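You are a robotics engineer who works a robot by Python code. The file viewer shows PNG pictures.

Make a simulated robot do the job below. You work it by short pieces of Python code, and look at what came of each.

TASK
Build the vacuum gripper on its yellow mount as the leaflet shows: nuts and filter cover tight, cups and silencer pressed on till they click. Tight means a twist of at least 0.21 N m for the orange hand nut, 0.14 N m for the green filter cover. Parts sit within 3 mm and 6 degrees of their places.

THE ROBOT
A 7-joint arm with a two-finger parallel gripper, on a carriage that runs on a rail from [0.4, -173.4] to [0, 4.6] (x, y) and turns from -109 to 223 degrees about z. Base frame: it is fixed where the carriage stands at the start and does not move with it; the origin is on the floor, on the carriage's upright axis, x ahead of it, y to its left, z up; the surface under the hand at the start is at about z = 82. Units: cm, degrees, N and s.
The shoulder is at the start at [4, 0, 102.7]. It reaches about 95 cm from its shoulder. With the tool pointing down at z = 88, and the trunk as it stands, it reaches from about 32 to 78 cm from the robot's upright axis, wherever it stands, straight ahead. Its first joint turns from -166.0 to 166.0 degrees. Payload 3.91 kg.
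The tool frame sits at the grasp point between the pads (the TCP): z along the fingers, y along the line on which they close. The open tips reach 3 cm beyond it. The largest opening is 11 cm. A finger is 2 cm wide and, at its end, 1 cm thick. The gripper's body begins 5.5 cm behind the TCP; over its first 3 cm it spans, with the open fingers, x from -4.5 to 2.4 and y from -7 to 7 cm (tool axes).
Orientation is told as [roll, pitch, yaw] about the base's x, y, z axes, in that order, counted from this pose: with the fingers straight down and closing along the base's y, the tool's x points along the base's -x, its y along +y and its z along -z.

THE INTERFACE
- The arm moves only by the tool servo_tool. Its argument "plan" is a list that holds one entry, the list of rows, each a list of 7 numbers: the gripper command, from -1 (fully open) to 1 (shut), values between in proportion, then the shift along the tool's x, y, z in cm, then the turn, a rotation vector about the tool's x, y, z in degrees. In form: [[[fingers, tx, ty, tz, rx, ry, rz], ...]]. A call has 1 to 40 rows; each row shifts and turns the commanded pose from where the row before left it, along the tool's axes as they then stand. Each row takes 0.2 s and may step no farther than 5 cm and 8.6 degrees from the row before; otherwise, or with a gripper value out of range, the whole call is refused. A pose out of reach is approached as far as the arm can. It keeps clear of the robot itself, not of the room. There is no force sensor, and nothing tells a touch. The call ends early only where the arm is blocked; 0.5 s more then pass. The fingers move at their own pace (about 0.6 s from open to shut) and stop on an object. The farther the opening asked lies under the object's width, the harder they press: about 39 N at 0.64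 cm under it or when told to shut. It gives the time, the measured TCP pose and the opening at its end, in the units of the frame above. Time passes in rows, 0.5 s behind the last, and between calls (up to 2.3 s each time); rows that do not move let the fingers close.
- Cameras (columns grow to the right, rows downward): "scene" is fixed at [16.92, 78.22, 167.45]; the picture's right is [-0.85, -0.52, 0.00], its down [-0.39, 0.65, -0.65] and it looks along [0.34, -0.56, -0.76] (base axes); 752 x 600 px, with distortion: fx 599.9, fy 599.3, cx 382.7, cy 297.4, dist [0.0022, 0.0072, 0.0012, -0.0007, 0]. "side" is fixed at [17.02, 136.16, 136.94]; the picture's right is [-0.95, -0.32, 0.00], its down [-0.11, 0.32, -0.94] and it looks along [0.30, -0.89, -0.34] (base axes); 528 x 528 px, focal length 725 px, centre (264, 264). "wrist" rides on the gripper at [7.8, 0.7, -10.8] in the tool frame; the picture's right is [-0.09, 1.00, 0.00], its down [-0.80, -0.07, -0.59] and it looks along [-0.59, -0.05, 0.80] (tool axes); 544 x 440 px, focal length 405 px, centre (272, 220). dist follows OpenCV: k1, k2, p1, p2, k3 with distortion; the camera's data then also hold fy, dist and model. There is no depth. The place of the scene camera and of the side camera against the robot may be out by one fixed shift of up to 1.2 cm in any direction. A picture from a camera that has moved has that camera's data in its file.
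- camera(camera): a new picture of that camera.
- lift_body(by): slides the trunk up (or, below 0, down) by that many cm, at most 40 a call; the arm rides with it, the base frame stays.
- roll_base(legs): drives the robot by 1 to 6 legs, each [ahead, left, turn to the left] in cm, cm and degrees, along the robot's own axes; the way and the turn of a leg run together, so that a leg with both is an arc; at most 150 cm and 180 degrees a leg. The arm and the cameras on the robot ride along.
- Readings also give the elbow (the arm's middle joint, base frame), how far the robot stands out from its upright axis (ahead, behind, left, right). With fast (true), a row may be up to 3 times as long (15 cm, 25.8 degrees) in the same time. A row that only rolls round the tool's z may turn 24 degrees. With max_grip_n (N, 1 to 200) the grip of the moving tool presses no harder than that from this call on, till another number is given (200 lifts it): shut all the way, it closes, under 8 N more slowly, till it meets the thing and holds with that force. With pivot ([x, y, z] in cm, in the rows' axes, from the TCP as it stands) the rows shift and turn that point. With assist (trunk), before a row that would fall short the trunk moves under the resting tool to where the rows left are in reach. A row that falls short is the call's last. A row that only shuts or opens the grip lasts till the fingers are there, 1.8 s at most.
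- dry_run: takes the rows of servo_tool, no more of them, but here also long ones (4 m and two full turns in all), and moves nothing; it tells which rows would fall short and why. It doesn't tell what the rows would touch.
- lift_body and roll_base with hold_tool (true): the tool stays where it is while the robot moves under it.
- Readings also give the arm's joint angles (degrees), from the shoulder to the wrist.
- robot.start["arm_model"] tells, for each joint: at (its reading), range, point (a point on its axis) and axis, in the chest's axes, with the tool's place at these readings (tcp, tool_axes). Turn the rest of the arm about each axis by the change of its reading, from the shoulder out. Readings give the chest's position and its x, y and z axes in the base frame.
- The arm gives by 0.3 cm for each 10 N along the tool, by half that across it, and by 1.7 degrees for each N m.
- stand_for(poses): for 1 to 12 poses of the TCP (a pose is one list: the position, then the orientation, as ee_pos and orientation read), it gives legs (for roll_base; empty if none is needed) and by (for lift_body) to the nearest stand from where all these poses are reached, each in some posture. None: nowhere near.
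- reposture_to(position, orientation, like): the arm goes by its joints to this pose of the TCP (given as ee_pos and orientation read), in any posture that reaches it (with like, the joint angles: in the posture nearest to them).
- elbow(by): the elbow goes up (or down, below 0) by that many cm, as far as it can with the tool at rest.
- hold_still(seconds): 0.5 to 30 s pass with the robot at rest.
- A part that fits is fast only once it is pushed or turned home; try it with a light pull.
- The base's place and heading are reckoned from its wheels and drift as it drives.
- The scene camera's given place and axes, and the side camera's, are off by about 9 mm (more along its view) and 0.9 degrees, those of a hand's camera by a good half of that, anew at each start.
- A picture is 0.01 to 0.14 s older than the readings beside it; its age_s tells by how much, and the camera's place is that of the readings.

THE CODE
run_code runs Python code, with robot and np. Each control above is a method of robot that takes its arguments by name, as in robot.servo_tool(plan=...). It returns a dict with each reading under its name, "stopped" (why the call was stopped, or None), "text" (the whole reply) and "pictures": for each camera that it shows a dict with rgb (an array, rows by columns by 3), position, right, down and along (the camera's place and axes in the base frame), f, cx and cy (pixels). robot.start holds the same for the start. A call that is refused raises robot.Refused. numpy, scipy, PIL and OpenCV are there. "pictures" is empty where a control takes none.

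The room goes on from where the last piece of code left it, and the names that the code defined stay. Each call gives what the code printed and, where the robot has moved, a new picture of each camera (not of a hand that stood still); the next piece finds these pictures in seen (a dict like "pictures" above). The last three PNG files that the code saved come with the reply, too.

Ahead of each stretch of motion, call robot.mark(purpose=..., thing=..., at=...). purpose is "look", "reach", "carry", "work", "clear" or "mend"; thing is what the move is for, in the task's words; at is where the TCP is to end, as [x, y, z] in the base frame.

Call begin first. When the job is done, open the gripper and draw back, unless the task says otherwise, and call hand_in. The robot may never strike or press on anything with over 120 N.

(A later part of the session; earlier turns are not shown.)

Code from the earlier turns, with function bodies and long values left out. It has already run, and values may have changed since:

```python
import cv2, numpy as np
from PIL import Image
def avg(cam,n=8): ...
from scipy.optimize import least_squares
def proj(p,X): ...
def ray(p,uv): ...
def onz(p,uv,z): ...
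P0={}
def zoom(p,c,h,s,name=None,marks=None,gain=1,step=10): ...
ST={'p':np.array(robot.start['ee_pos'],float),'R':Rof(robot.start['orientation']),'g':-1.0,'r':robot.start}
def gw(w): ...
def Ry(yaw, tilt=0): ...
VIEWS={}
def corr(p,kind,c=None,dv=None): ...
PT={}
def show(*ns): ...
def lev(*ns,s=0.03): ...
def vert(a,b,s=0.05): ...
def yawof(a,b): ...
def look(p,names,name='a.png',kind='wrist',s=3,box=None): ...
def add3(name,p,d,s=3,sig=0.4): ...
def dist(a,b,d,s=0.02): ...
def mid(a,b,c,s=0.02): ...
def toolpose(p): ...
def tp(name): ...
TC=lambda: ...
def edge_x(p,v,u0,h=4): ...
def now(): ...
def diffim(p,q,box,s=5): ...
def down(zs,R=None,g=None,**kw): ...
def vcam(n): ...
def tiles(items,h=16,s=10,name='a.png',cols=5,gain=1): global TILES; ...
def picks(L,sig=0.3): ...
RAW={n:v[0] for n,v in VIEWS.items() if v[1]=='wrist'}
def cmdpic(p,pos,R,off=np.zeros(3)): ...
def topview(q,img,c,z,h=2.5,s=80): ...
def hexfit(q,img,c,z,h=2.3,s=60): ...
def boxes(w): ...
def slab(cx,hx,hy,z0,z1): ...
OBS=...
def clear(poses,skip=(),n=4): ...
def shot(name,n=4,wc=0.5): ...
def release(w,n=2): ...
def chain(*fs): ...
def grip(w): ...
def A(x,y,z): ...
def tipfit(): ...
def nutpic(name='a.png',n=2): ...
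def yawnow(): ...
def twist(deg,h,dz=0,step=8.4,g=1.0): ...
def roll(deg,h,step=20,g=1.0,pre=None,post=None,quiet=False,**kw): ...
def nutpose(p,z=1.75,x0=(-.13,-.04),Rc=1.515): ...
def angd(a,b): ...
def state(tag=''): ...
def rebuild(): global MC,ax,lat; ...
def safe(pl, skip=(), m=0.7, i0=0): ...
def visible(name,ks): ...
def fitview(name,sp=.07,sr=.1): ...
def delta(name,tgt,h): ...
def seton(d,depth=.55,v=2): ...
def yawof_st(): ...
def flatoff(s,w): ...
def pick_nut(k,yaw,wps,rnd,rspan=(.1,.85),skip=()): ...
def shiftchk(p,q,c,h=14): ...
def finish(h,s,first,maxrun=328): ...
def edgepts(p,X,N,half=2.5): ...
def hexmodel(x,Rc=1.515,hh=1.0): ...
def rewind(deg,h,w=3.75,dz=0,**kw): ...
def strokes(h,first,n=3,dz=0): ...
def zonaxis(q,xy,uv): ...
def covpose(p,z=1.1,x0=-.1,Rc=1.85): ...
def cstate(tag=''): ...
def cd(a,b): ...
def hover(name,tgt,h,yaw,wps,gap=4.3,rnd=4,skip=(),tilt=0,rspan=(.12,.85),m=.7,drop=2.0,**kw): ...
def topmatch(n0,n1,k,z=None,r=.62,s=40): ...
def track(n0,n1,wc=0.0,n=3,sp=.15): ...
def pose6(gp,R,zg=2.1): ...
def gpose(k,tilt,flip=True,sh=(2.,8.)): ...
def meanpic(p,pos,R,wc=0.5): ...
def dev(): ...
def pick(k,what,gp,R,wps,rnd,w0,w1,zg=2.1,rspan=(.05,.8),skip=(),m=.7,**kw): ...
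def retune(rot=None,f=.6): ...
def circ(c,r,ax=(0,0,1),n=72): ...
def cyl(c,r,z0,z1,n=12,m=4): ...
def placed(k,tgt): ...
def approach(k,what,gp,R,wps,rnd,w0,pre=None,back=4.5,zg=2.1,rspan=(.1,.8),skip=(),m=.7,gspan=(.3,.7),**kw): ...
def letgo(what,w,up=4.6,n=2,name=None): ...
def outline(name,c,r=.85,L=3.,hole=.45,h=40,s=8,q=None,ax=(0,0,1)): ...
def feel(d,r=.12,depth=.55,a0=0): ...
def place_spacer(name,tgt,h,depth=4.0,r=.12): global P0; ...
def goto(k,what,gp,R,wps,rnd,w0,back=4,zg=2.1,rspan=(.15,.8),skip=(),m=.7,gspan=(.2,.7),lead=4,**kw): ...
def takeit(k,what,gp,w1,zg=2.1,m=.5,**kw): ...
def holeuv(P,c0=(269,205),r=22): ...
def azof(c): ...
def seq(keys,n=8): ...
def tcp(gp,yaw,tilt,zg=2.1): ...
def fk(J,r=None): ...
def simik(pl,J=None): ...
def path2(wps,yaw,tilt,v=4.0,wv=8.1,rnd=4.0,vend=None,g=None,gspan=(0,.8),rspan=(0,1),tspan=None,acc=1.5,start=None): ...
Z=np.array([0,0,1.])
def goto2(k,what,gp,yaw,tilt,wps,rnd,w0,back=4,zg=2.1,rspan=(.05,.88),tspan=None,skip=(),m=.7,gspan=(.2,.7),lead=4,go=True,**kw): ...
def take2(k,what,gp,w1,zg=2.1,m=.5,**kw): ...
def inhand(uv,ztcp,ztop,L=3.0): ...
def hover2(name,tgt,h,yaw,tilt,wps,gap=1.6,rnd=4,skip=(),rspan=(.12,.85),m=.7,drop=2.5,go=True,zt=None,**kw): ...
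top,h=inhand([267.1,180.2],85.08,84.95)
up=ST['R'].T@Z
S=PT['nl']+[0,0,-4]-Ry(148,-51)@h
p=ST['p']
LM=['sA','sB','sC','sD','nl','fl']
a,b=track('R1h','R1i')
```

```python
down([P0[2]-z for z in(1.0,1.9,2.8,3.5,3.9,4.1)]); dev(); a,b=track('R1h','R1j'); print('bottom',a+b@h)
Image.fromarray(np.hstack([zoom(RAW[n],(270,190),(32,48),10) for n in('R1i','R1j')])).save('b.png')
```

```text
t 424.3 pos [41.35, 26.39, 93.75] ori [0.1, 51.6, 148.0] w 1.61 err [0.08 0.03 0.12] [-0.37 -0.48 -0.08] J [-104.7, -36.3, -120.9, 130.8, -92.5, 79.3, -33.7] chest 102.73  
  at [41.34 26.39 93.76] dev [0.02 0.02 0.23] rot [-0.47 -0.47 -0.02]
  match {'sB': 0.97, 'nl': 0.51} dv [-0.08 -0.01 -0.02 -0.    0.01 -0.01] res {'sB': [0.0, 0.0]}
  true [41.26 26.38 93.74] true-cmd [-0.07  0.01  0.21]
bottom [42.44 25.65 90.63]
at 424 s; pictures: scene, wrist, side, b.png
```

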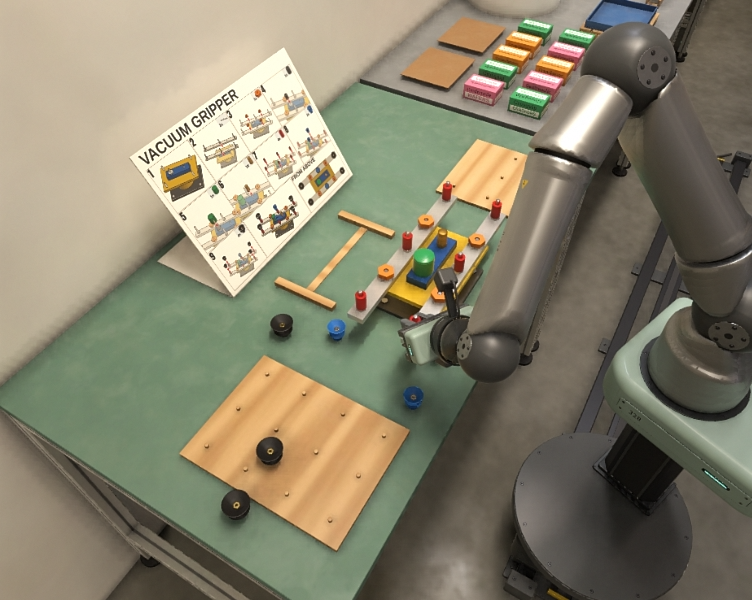

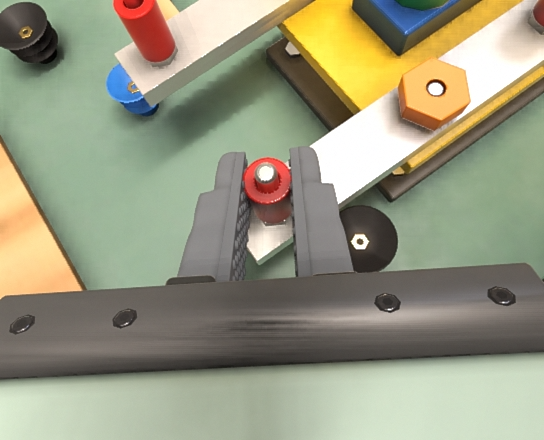

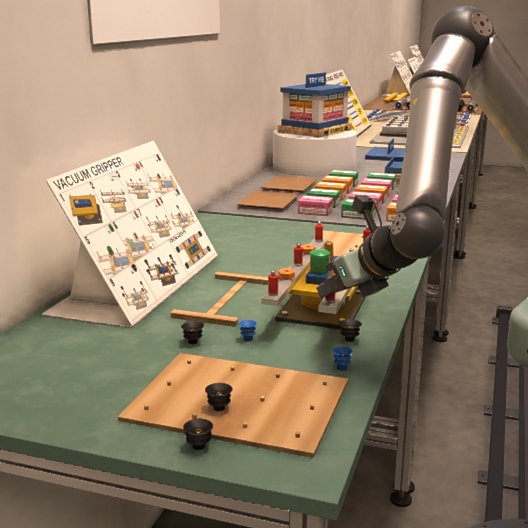

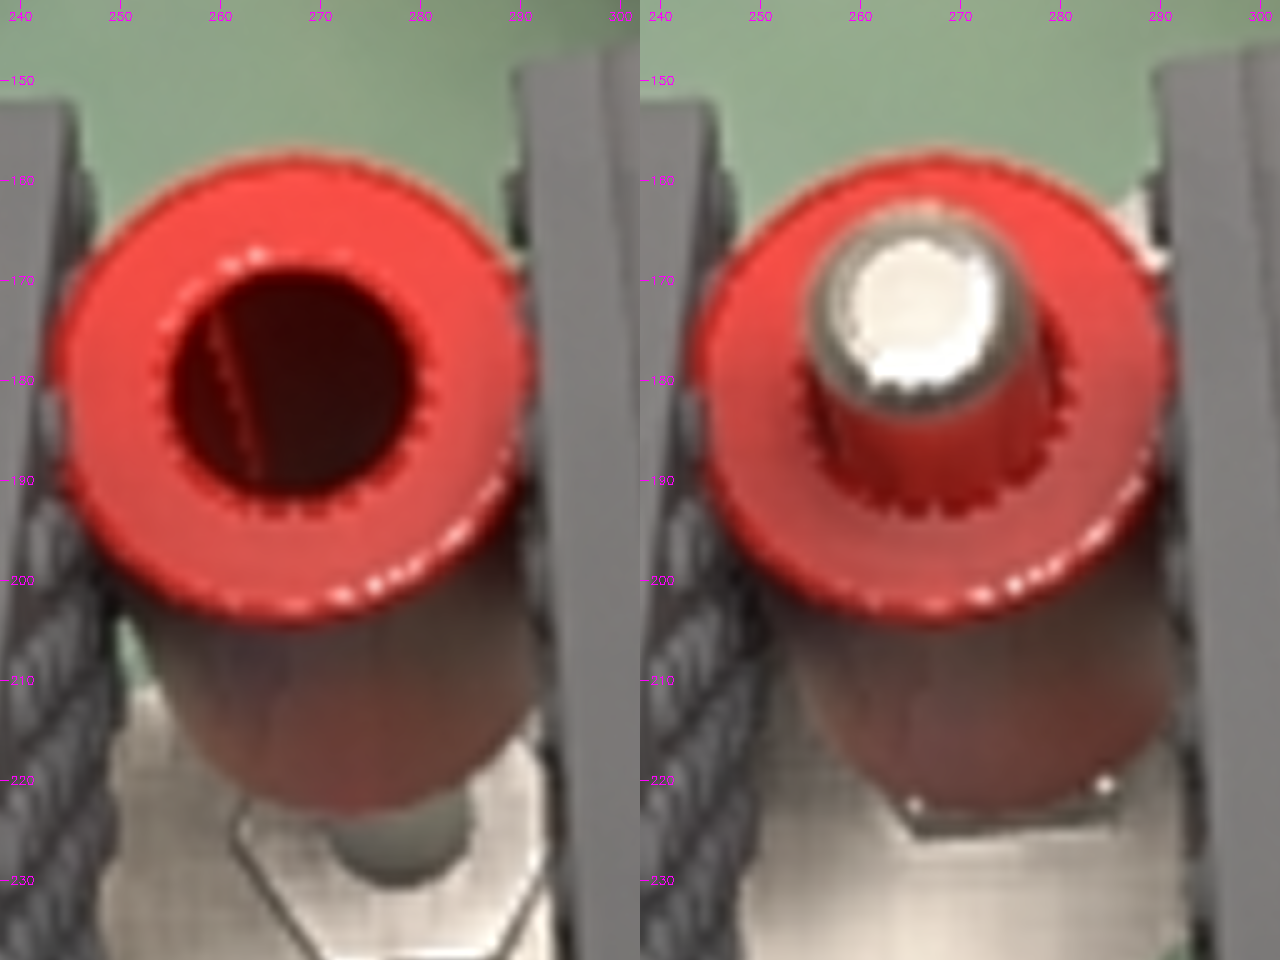

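```python
ims=[zoom(RAW['R1j'],(36,36),(36,36),6,gain=2.2),zoom(RAW['R1i'],(52,60),(36,36),6,gain=2.2),zoom(RAW['r5a'],(34,240),(36,36),6,gain=1.5)]
ims2=[zoom(RAW['r4a'],(105,252),(48,48),4,gain=2.2),zoom(RAW['R1j'],(362,240),(48,48),4,gain=2.2),zoom(RAW['R1j'],(135,90),(32,32),6,gain=1.3)]
Image.fromarray(np.vstack([np.hstack(ims),np.pad(np.hstack(ims2),((0,0),(0,144),(0,0)))])).save('a.png')
Ps=avg('side',12); Pc=avg('scene',12)
Image.fromarray(np.hstack([zoom(Ps,(199,434),(20,20),11,gain=2),zoom(Ps,(219,396),(20,20),11,gain=2),zoom(Ps,(343,358),(20,20),11,gain=1.4)])).save('b.png')
```

```text
at 424 s; pictures: a.png, b.png
```

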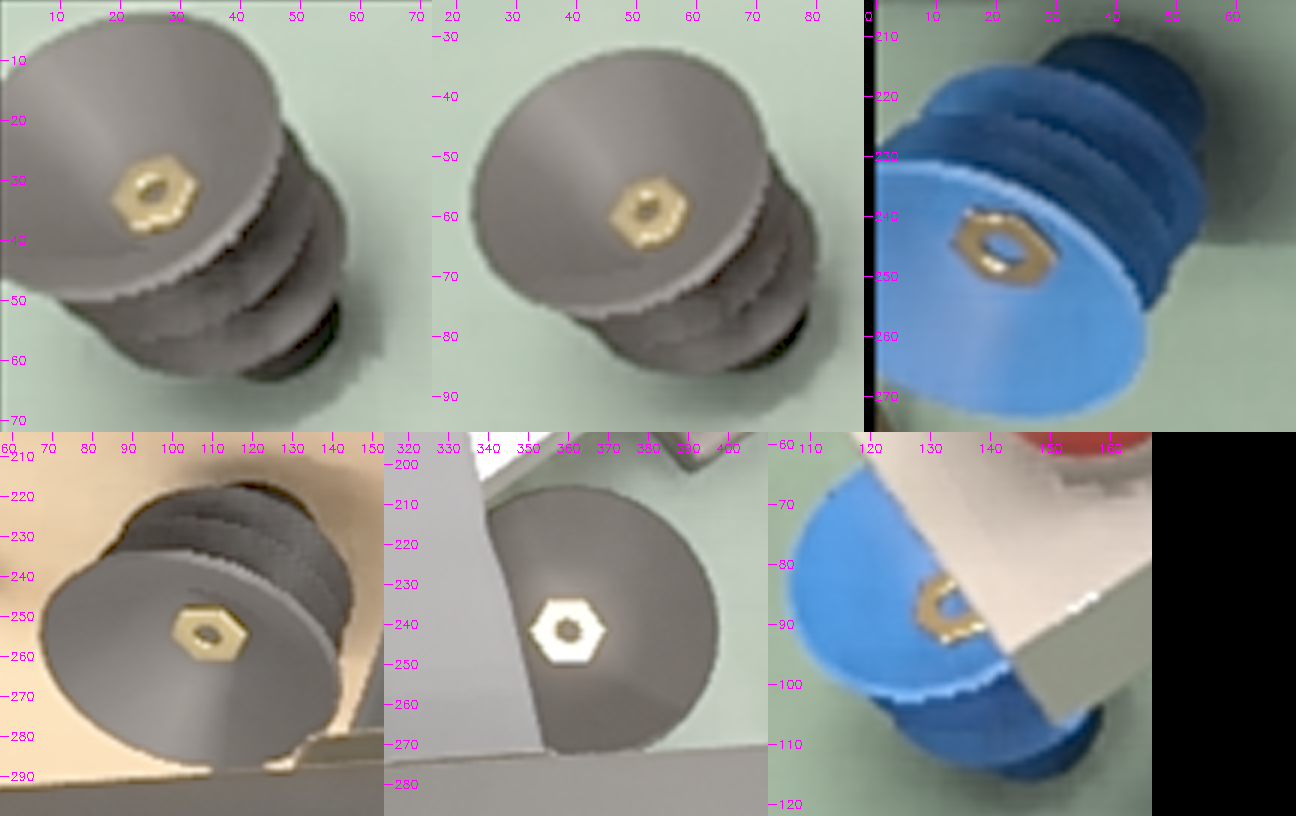

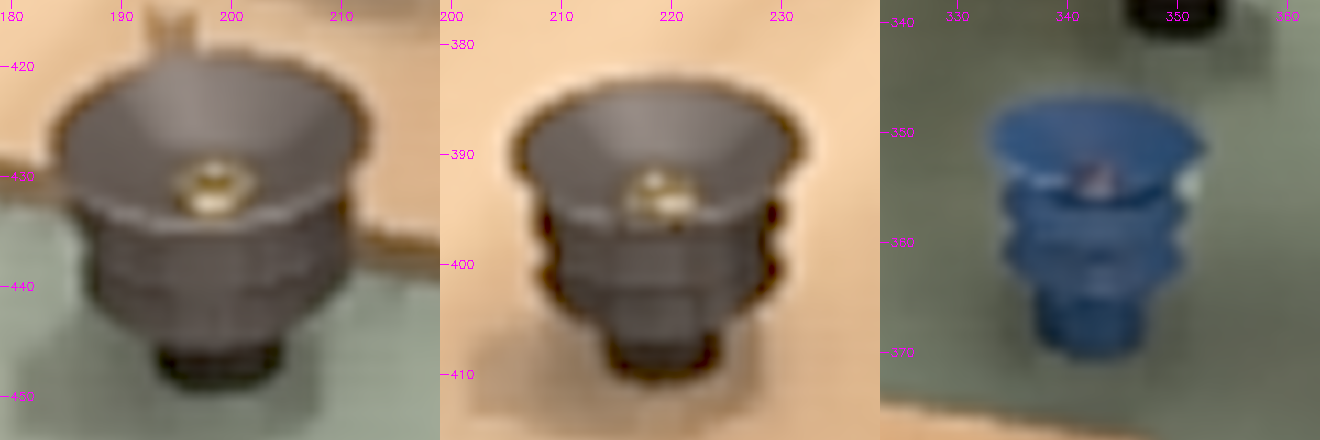

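```python
CUP={'u':dict(R=1.5,H=3.2,rf=1.3,z1=2.05,z2=1.25,rn=.82,zh=2.7),'k':dict(R=2.0,H=3.35,rf=1.68,z1=2.15,z2=1.3,rn=.85,zh=2.8)}
def cuppts(b,M,up=Z,n=28):
    b=np.array(b,float)
    return [circ(b+up*M['H'],M['R'],up,n),circ(b+up*M['z1'],M['rf'],up,n),circ(b+up*M['z2'],M['rf'],up,n),circ(b,M['rn'],up,n),(b+up*M['zh'])[None]]
def cupview(P,q,b,M,up=Z,h=50,s=6,gain=1.8):
    L=cuppts(b,M,up); uv=proj(q,np.array(b)+up*1.8)[0]; im=zoom(P,uv,(h,h),s,gain=gain); x0,y0=np.round(uv).astype(int)-h
    for X,col in zip(L,[(255,0,0),(255,255,0),(0,255,0),(0,255,255),(255,0,255)]):
        for m in proj(q,X): cv2.circle(im,(int(round(((m[0]-x0)*s-.5)*16)),int(round(((m[1]-y0)*s-.5)*16))),20,col,-1,cv2.LINE_AA,4)
    return im
B={'k1':[64.9,32.1,81.93],'k2':[39.4,22.4,81.93],'k3':[52.0,52.3,82.68],'k4':[51.6,60.95,81.93],'u1':[56.3,28.0,81.93],'u2':[38.49,32.98,81.93]}
its=[('R1i','k1'),('R5h','k1'),('r5a','k3'),('r4a','k3'),('r5a','u1'),('R1j','k2'),('R1j','u1'),('R4h','u1')]
ims=[cupview(RAW[n],vcam(n),B[k],CUP[k[0]],h=52,s=4) for n,k in its]
Image.fromarray(np.vstack([np.hstack(ims[:4]),np.hstack(ims[4:])])).save('a.png')
```

```text
at 424 s; pictures: a.png
```

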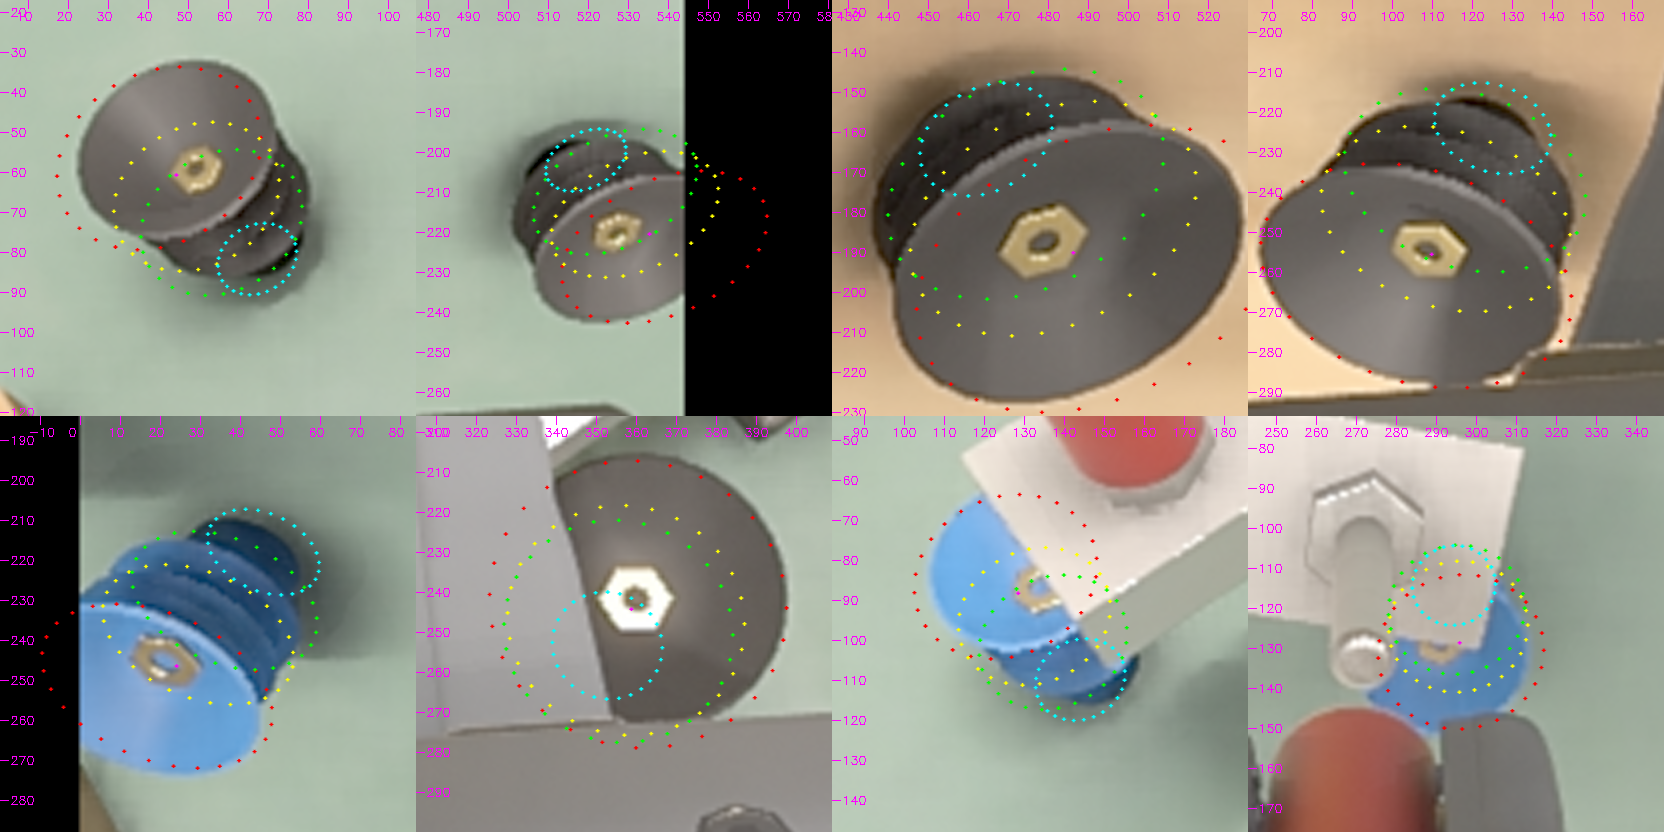

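```python
def tri(obs):
    M=np.zeros((3,3)); v=np.zeros(3)
    for n,uv in obs.items():
        q=vcam(n); d=ray(q,uv); d/=np.linalg.norm(d); P=np.eye(3)-np.outer(d,d); M+=P; v+=P@q['position']
    X=np.linalg.solve(M,v); return X,{n:(proj(vcam(n),X)[0]-uv).round(1).tolist() for n,uv in obs.items()}
HX={'k1':{'R1i':(51.7,59.3),'R5h':(527.3,220),'R1j':(25.3,31.7)},'k3':{'r5a':(478.8,187.4),'r4a':(108.8,254.8)},'u1':{'r5a':(21.3,245.3),'R1j':(133.5,87.5),'R4h':(290.5,128.5)}}
for k,o in HX.items(): print(k,tri(o))
from scipy.ndimage import map_coordinates
def edges(P,q,c,r,up=Z,n=60,w=3.5,sel=None,thr=6):
    X=circ(c,r,up,n); U=proj(q,X); N=proj(q,circ(c,r*1.02,up,n))-U; N/=np.linalg.norm(N,axis=1)[:,None]; f=np.sqrt(P['f32'].clip(0))*16; out=[]
    t=np.arange(-w-1,w+1.01,.25)
    for i in range(n):
        S=U[i]+t[:,None]*N[i]
        if S.min()<1 or S[:,0].max()>542 or (sel is not None and not sel(U[i],N[i])): continue
        v=np.stack([map_coordinates(f[...,ch],[S[:,1]-.5,S[:,0]-.5],order=1) for ch in range(3)],1); g=np.linalg.norm(v[8:]-v[:-8],axis=1); j=g.argmax()
        if 0<j<len(g)-1 and g[j]>thr: out.append(U[i]+t[j+4]*N[i])
    return np.array(out)
def fitcirc(q,E,z,up=Z):
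    W=np.array([onz(q,e,z) for e in E]); f=lambda x:np.hypot(W[:,0]-x[0],W[:,1]-x[1])-x[2]
    s=least_squares(f,[*W[:,:2].mean(0),1.7],loss='cauchy',f_scale=.02); return s.x,np.median(np.abs(f(s.x)))
for k,n,uv,zt,R in [('k1','R1i',(51.7,59.3),81.93,1.9),('k3','r5a',(478.8,187.4),82.68,1.9),('k3','r4a',(108.8,254.8),82.68,1.9),('k2','R1j',(360,241.5),81.93,1.9),('u1','r5a',(21.3,245.3),81.93,1.45),('u1','R1j',(133.5,87.5),81.93,1.45)]:
    q=vcam(n); c=onz(q,uv,zt+2.6); x=np.r_[c[:2],R]
    for w in (4,3,2): E=edges(RAW[n],q,[x[0],x[1],zt+3.1],x[2],w=w); x,e=fitcirc(q,E,zt+3.1)
    hz=zonaxis(q,x,uv); print(k,n,x,round(e,3),len(E),'hex below rim',round(zt+3.1-hz,2))
```

```text
k1 (array([65.21, 31.76, 84.29]), {'R1i': [0.8, 0.0], 'R5h': [0.1, 0.3], 'R1j': [-0.5, 0.3]})
k3 (array([52.15, 52.15, 85.17]), {'r5a': [0.8, 1.9], 'r4a': [-0.1, -1.8]})
u1 (array([56.44, 27.66, 84.34]), {'r5a': [0.5, -0.2], 'R1j': [0.2, -0.9], 'R4h': [0.4, -0.4]})
k1 R1i [65.1  31.77  1.98] 0.02 59 hex below rim 0.6
k3 r5a [52.07 52.09  1.99] 0.011 60 hex below rim 0.65
k3 r4a [52.28 52.18  1.99] 0.014 57 hex below rim 0.61
k2 R1j [39.52 22.17  1.96] 0.011 38 hex below rim 0.63
u1 r5a [56.43 27.63  1.6 ] 0.011 38 hex below rim 0.67
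u1 R1j [56.37 27.57  1.62] 0.015 39 hex below rim 0.66
at 424 s; pictures: none, as the robot has not moved
```

```python
CUP={'u':dict(R=1.6,H=3.05,rf=1.33,z1=1.95,z2=1.25,rn=.78,zh=2.4),'k':dict(R=2.0,H=3.05,rf=1.66,z1=1.95,z2=1.25,rn=.8,zh=2.42)}
def fitcup(n,k,zt,uv=None,c=None,ws=(4,3,2),**kw):
    q=vcam(n); M=CUP[k[0]]; c=onz(q,uv,zt+M['zh']) if c is None else c; x=np.r_[c[:2],M['R']]
    for w in ws: E=edges(RAW[n],q,[x[0],x[1],zt+M['H']],x[2],w=w,**kw); x,e=fitcirc(q,E,zt+M['H'])
    print(k,n,x,round(e,3),len(E)); return np.r_[x[:2],zt]
ims=[]
for k,n,uv,zt in [('k1','R1i',(51.7,59.3),81.93),('k3','r4a',(108.8,254.8),82.68),('u1','r5a',(21.3,245.3),81.93),('u1','R1j',(133.5,87.5),81.93)]:
    b=fitcup(n,k,zt,uv); ims.append(cupview(RAW[n],vcam(n),b,CUP[k[0]],h=42,s=7,gain=2.2))
Image.fromarray(np.vstack([np.hstack(ims[:2]),np.hstack(ims[2:])])).save('a.png')
print(onz(vcam('r4a'),(262,275.5),81.93+2.42))
```

```text
k1 R1i [65.16 31.77  1.98] 0.02 59
k3 r4a [52.34 52.17  1.99] 0.012 57
u1 r5a [56.47 27.59  1.6 ] 0.011 38
u1 R1j [56.41 27.56  1.62] 0.018 40
[51.63 60.84 84.35]
at 424 s; pictures: a.png
```

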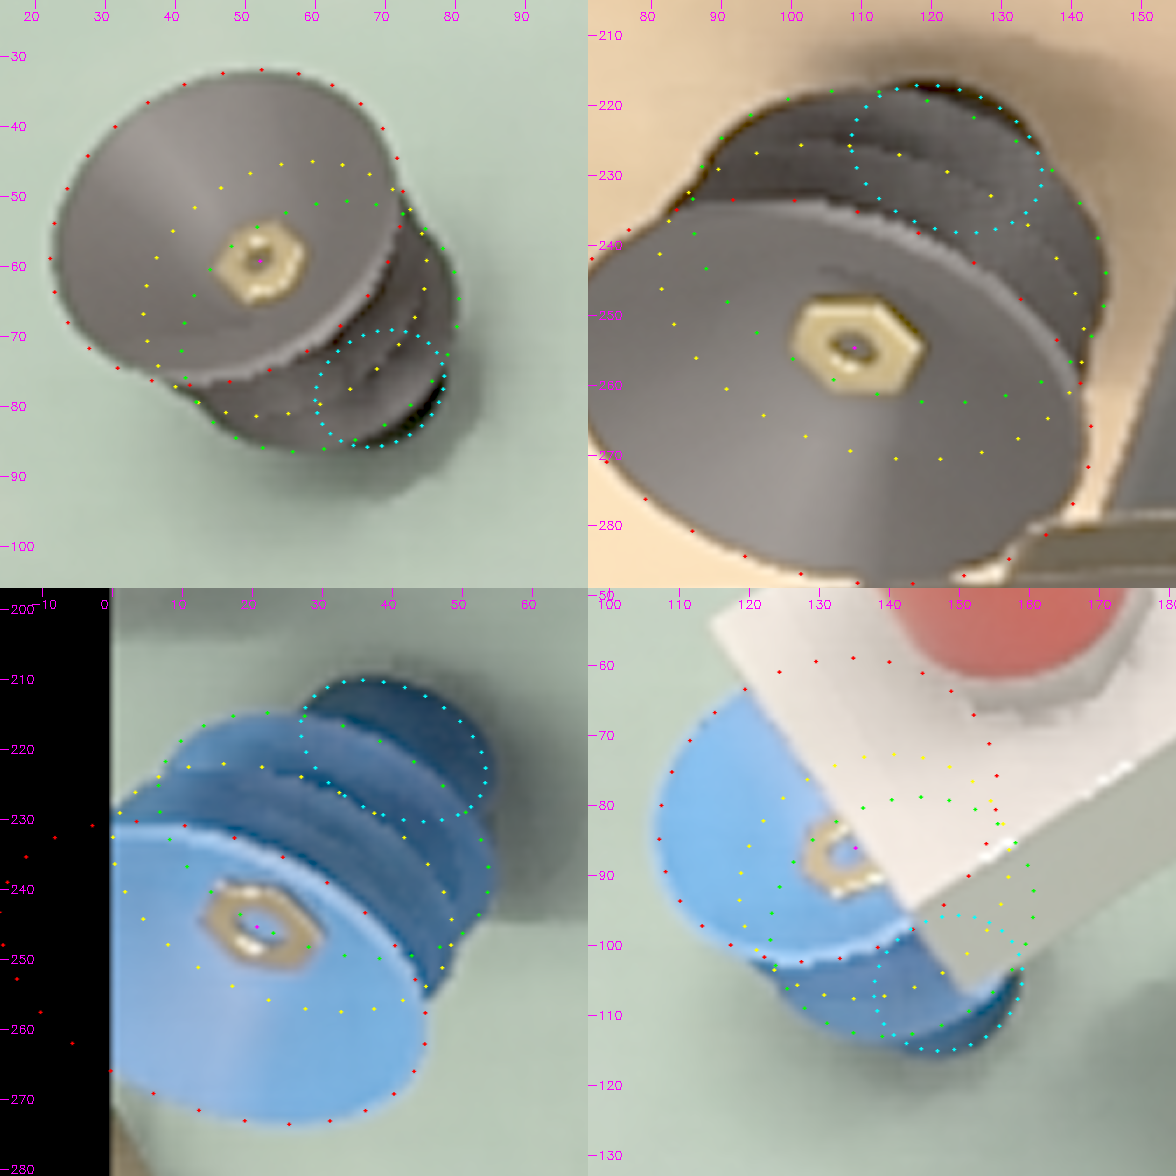

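```python
placed('r1','nl')
B.update({'u1':[56.44,27.6,81.93],'k1':[65.16,31.77,81.93],'k2':[39.52,22.17,81.93],'k3':[52.2,52.15,82.68],'k4':[51.6,60.85,81.93],'u2':[38.6,32.72,81.93]})
def cupcloud(b,M): return np.vstack([circ(np.array(b)+Z*z,r,Z,16) for r,z in((M['R'],M['H']),(M['rf'],M['z1']),(M['rf'],M['z2']),(M['rn'],0),(.5,M['H']))])
for k in B: OBS[k]=cupcloud(B[k],CUP[k[0]])
OFF=np.array([.03,.05,-.05])
letgo('red spacer',3.4,up=[-1.6,1.0,4.2],name='R1r')
p=ST['p']; ZG=1.9
goto2('u2','blue cup',np.array(B['u2'])+Z*3.05,122,0,[p+[-.8,3,.8]],[2],4.8,zg=ZG,rspan=(0,.85),back=3.5,lead=3)
b=fitcup('u2a','u2',81.93,c=np.array(B['u2']),ws=(7,4,2))
Image.fromarray(np.hstack([outline('R1r',np.r_[PT['nl'][:2],93.6],r=.88),cupview(RAW['u2a'],vcam('u2a'),b,CUP['u'],h=64,s=5)])).save('a.png')
```

```text
t 426.0 pos [39.64, 27.41, 97.5] ori [-0.3, 51.1, 147.8] w 3.41 err [-0.03  0.05 -0.33] [ 0.11 -0.18  0.03] J [-102.2, -30.6, -115.0, 130.7, -85.7, 78.9, -37.5] chest 102.56  
9 rows [('NL', (2.34, 0)), ('u2', (2.56, 1)), ('barN', (4.14, 0)), ('k2', (6.98, 0))] every row is in reach
t 428.3 pos [38.45, 32.62, 90.22] ori [0.0, -0.1, 122.3] w 4.73 err [-0.08 -0.05 -0.21] [0.08 0.05 0.3 ] J [-88.8, -48.8, -107.2, 117.0, -55.8, 60.1, -42.0] chest 102.52  
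  elbow [30.24, 1.49, 127.03]
  at [38.53 32.77 90.28] dev [-0.03  0.05 -0.1 ] rot [-0.02  0.13  0.42]
u2 u2a [38.53 33.2   1.57] 0.014 53
at 428 s; pictures: scene, wrist, side, a.png
```

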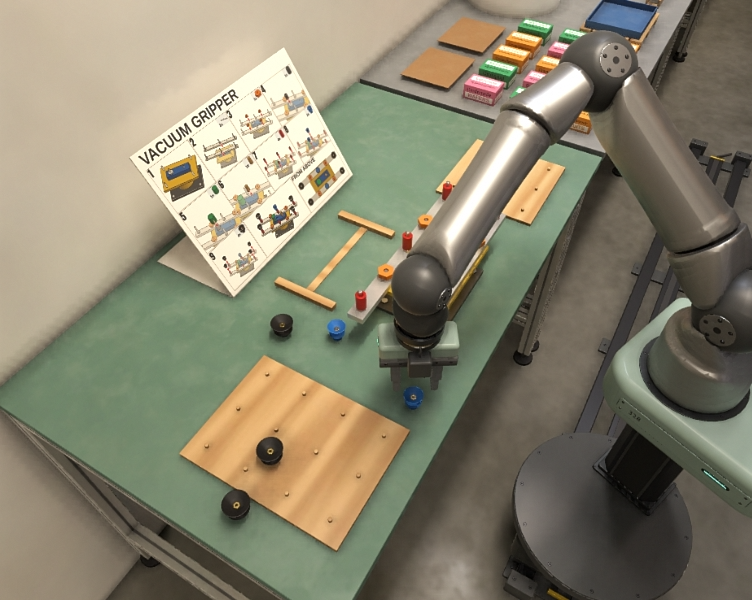

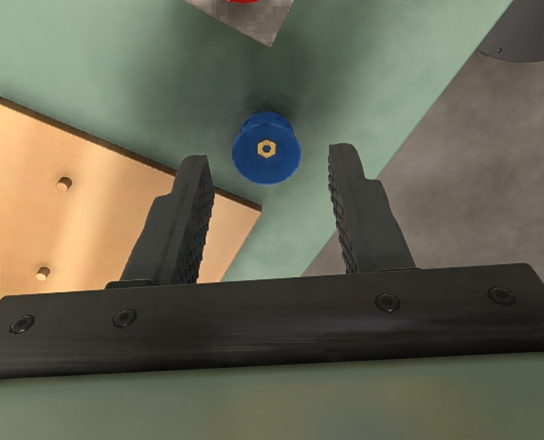

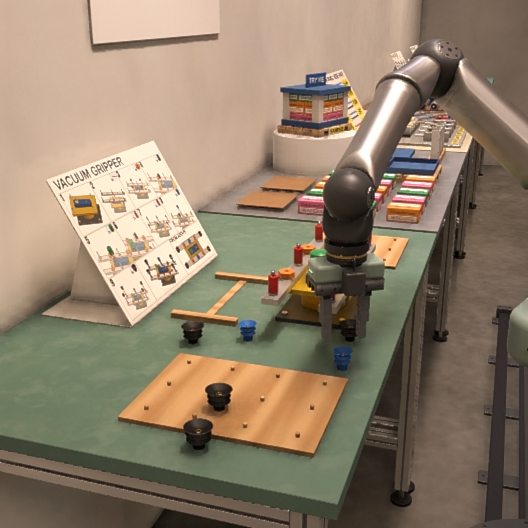

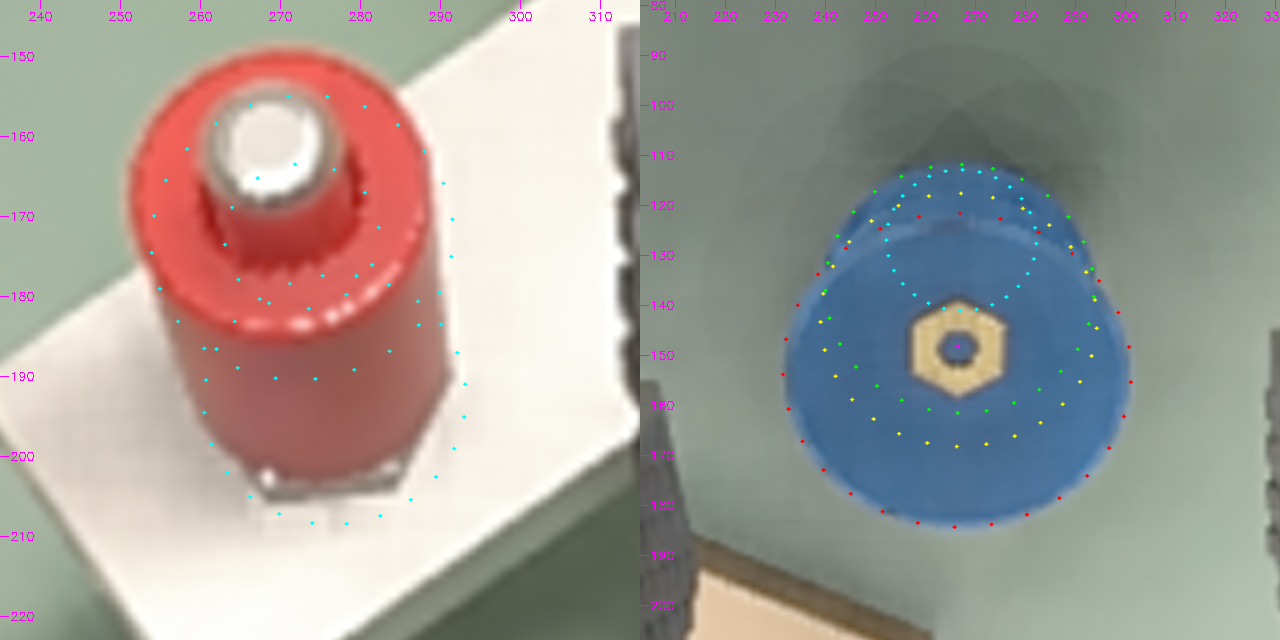

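```python
OFF=np.array([0,.05,-.13])
take2('u2','blue cup',[38.52,33.15,84.98],3.5,zg=ZG,max_grip_n=200)
def cupinhand(name,M,zr,x0=0,ws=(7,4,2),up=None):
    """rim circle in the tool frame; zr: first guess of its place along the fingers"""
    q=TC(); up=np.array([0,0,-1.]) if up is None else up; c=np.array([x0,-.02,zr]); P=RAW[name]
    sel=lambda u,n:abs(n[0])<.93
    for w in ws:
        E=edges(P,q,c,M['R'],up,n=90,w=w,sel=sel,thr=4); D=np.array([ray(q,e) for e in E])
        def f(x):
            cc=np.array([x[0],x[1],zr]); t=((cc-q['position'])@up)/(D@up); W=q['position']+D*t[:,None]; return np.linalg.norm(W-cc,axis=1)-x[2]
        s=least_squares(f,[c[0],c[1],M['R']],loss='cauchy',f_scale=.015); c=np.array([s.x[0],s.x[1],zr])
    print('rim centre',c,'R',s.x[2].round(3),'n',len(E),'err',np.median(np.abs(f(s.x))).round(3)); return c,s.x[2]
c,r=cupinhand('u2g',CUP['u'],ZG)
Image.fromarray(cupview(RAW['u2g'],TC(),c+[0,0,3.05],CUP['u'],up=-Z,h=64,s=8,gain=1.5)).save('a.png')
```

```text
6 rows [('NL', (3.81, 6)), ('barN', (4.71, 4)), ('k2', (6.88, 0)), ('n3', (7.35, 6))] every row is in reach
t 430.2 pos [38.45, 33.31, 86.86] ori [0.1, -0.1, 122.3] w 3.04 err [-0.03  0.21 -0.15] [0.03 0.14 0.3 ] J [-92.1, -51.6, -111.5, 117.2, -59.8, 57.3, -39.2] chest 102.52  
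  elbow [31.73, 2.58, 125.0]
  at [38.56 33.11 86.91] dev [ 0.08 -0.04  0.03] rot [0.03 0.21 0.32]
rim centre [ 0.08 -0.02  1.9 ] R 1.574 n 62 err 0.017
at 430 s; pictures: scene, wrist, side, a.png
```

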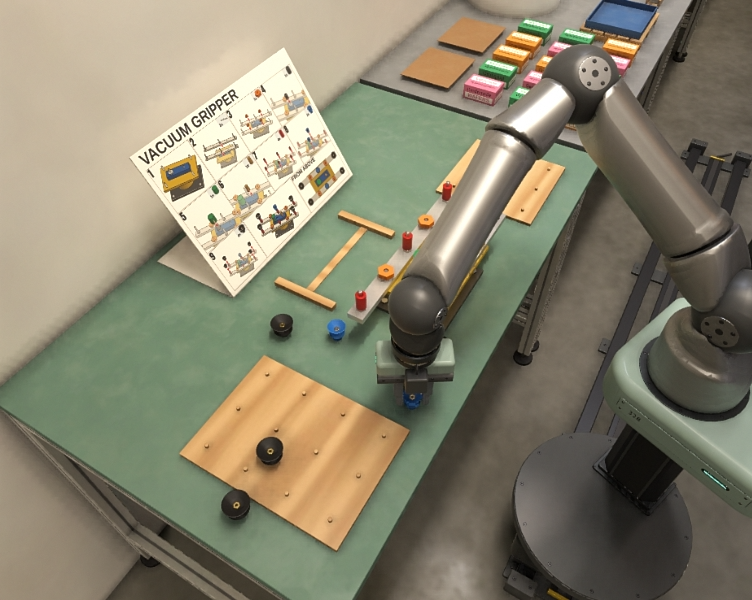

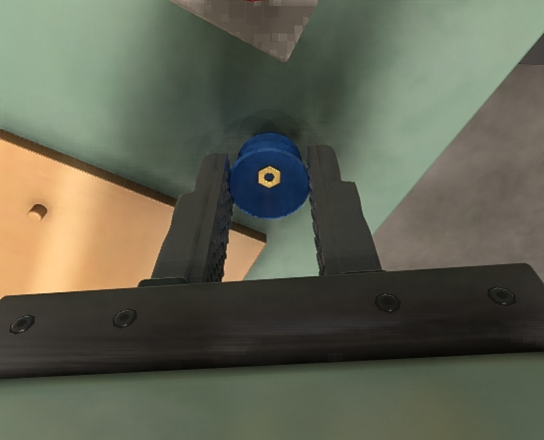

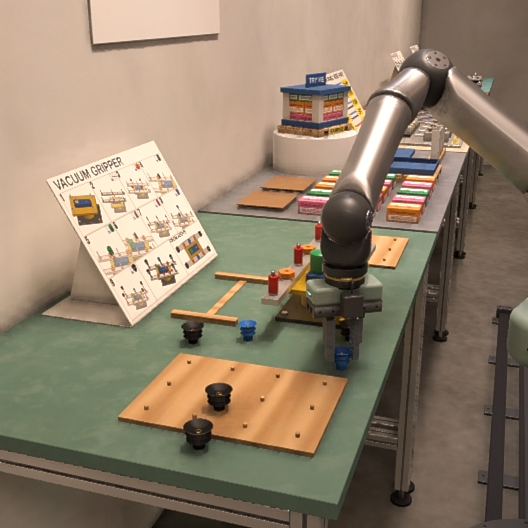

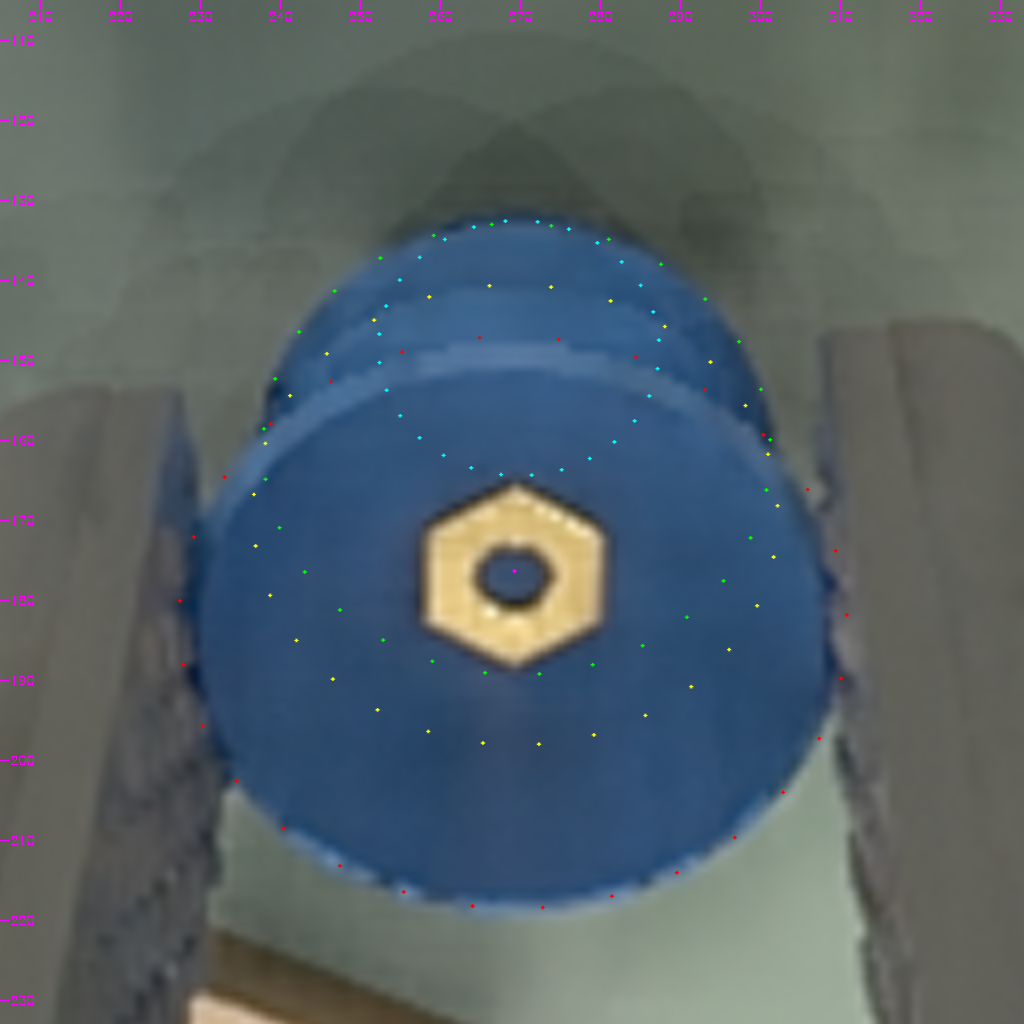

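```python
def cuph(uv,hz,M,up=None):
    """bottom centre in the tool frame from the brass centre's picture point; hz: TCP height above the cup's foot"""
    up=-Z if up is None else up; q=TC(); d=ray(q,uv); t=((M['zh']-hz)-q['position']@up)/(d@up); return q['position']+d*t-M['zh']*up
h=cuph((269.2,177.2),4.96,CUP['u']); print(h)
p=ST['p']; OFF=np.array([.03,.03,-.1]); robot.mark(purpose='carry',thing='blue cup',at=[42.4,9.7,98.5])
hover2('U2h','nm',h,80,0,[[p[0],p[1],102],[41.5,17,104.5]],rnd=[7,7],skip=['u2'],gap=3.4,drop=1.2,rspan=(.25,.9))
LM=['sA','sB','sC','sD','nm','fm','fl','nl','nr','fr']
tiles(visible('U2h',LM)+[('U2h','hex',(269.2,177.2))],h=16,s=10,cols=4)
Image.fromarray(cupview(RAW['U2h'],TC(),h,CUP['u'],up=-Z,h=80,s=6,gain=1.5)).save('b.png')
```

```text
[ 0.04 -0.03  4.96]
16 rows [('NL', (4.97, 6)), ('barN', (5.38, 2)), ('NM', (5.46, 1)), ('cover', (6.06, 1))] every row is in reach
lowest point of the part on the way [[39.0, 33.0, 89.0], [40.0, 28.0, 98.0], [41.0, 17.0, 99.0], [42.0, 10.0, 99.0], [42.0, 10.0, 98.0]]
t 433.9 pos [42.47, 9.77, 102.84] ori [0.0, -0.2, 80.3] w 3.03 err [ 0.16  0.07 -0.09] [ 0.2  -0.03  0.3 ] J [-44.1, -36.2, -90.9, 115.3, -38.9, 69.3, -40.7] chest 102.52  
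  elbow [14.06, -10.43, 133.42]
  at [ 42.5    9.68 102.96] dev [ 0.16 -0.04  0.14] rot [0.06 0.13 0.13]
at 434 s; pictures: scene, wrist, side, a.png, b.png
```

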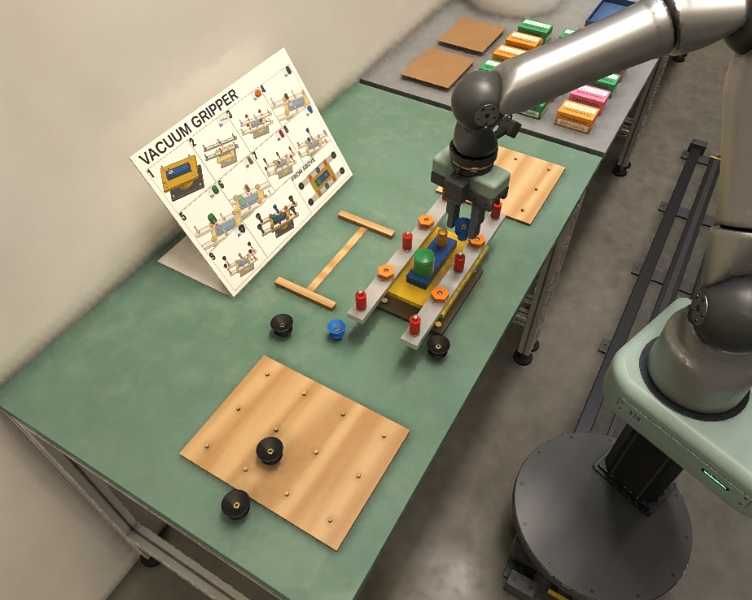

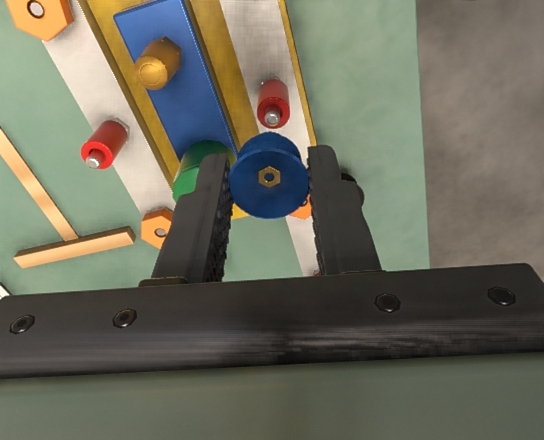

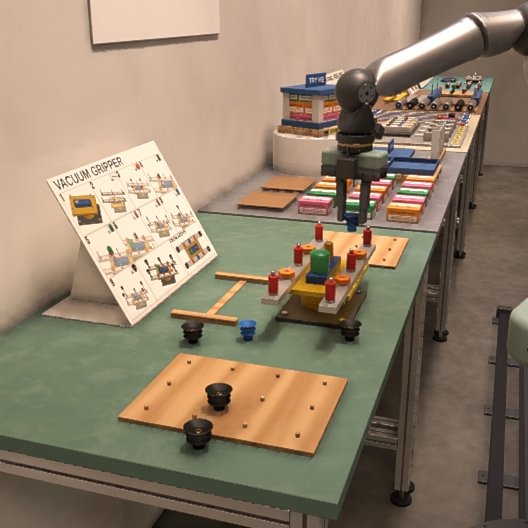

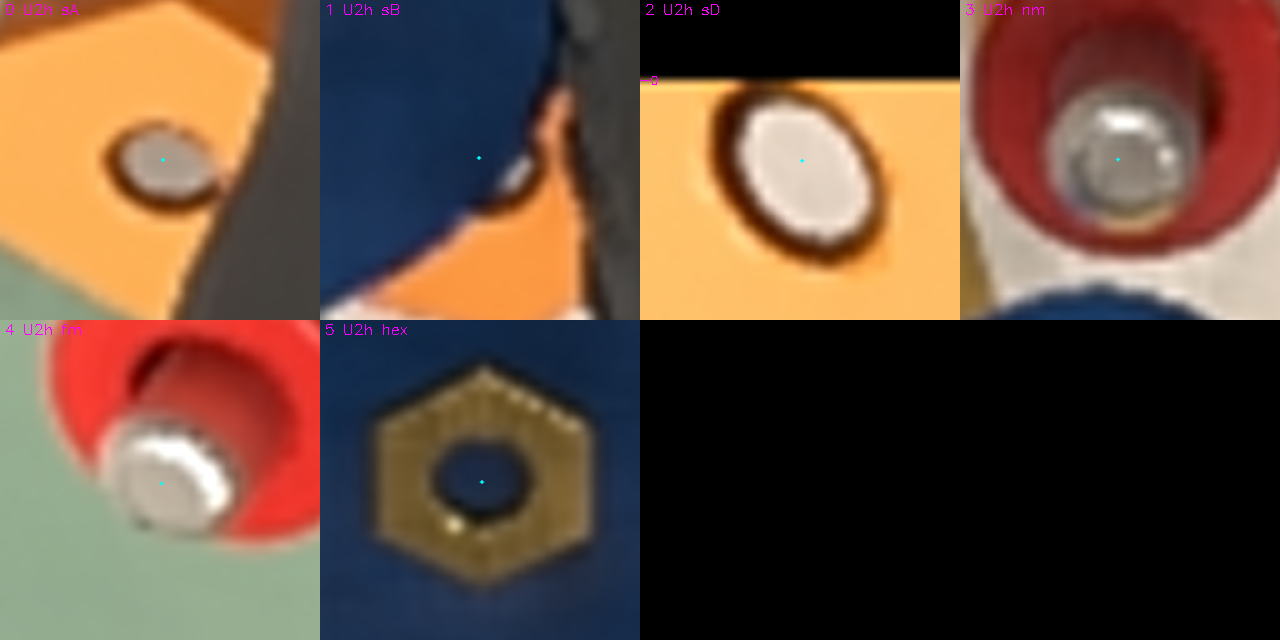

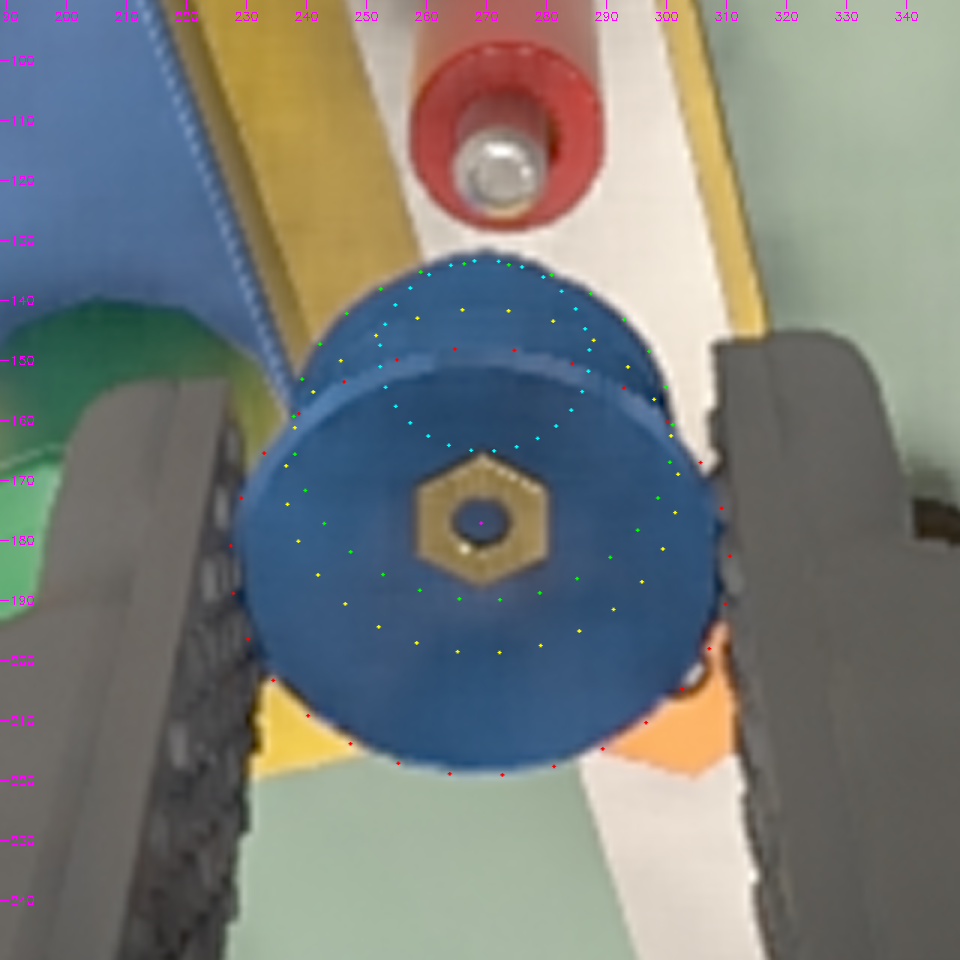

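```python
picks([(168,166),(804,170),(1124,166),(162,488)])
def cupon(name,tgt,h,r=.07,depth=.55):
    global P0,E0
    fitview(name,sp=.1,sr=.1); d=delta(name,tgt,h); a,b=tp(name); E0=a-ST['p']; print('true-cmd',E0)
    dv,P0=feel(d,r,depth=depth); a,b=track(name,name+'1'); f=a+b@h-PT[tgt]; print('foot - tip',f); return f
f=cupon('U2h','nm',h)
Image.fromarray(diffim(RAW['U2h'],RAW['U2h1'],((270,165),(55,65)),6)).save('b.png')
```

```text
dv [ 0.01 -0.02 -0.04 -0.02  0.   -0.04] res {'sA': [-0.2, -0.0], 'sD': [0.0, -0.2], 'nm': [-0.2, -0.0], 'fm': [0.3, 0.3]}
delta [-0.1   0.04 -3.43]
true-cmd [ 0.13 -0.01 -0.07]
t 436.6 pos [42.27, 9.94, 98.83] ori [0.0, -0.2, 80.3] w 3.03 err [ 0.06  0.2  -0.12] [ 0.2  -0.03  0.3 ] J [-47.2, -37.8, -95.9, 118.7, -42.5, 64.2, -38.2] chest 102.52  
  at [42.46  9.93 98.75] dev [ 0.22  0.15 -0.1 ] rot [0.01 0.14 0.18]
  match {'sA': 0.87, 'nm': 0.35, 'fm': 0.77} dv [ 0.01 -0.02 -0.07 -0.   -0.   -0.02] res {'sA': [-0.1, 0.0], 'fm': [0.1, -0.0]}
  true [42.47  9.91 98.68] true-cmd [ 0.23  0.14 -0.17]
foot - tip [ 0.12  0.18 -0.75]
at 437 s; pictures: scene, wrist, side, b.png
```

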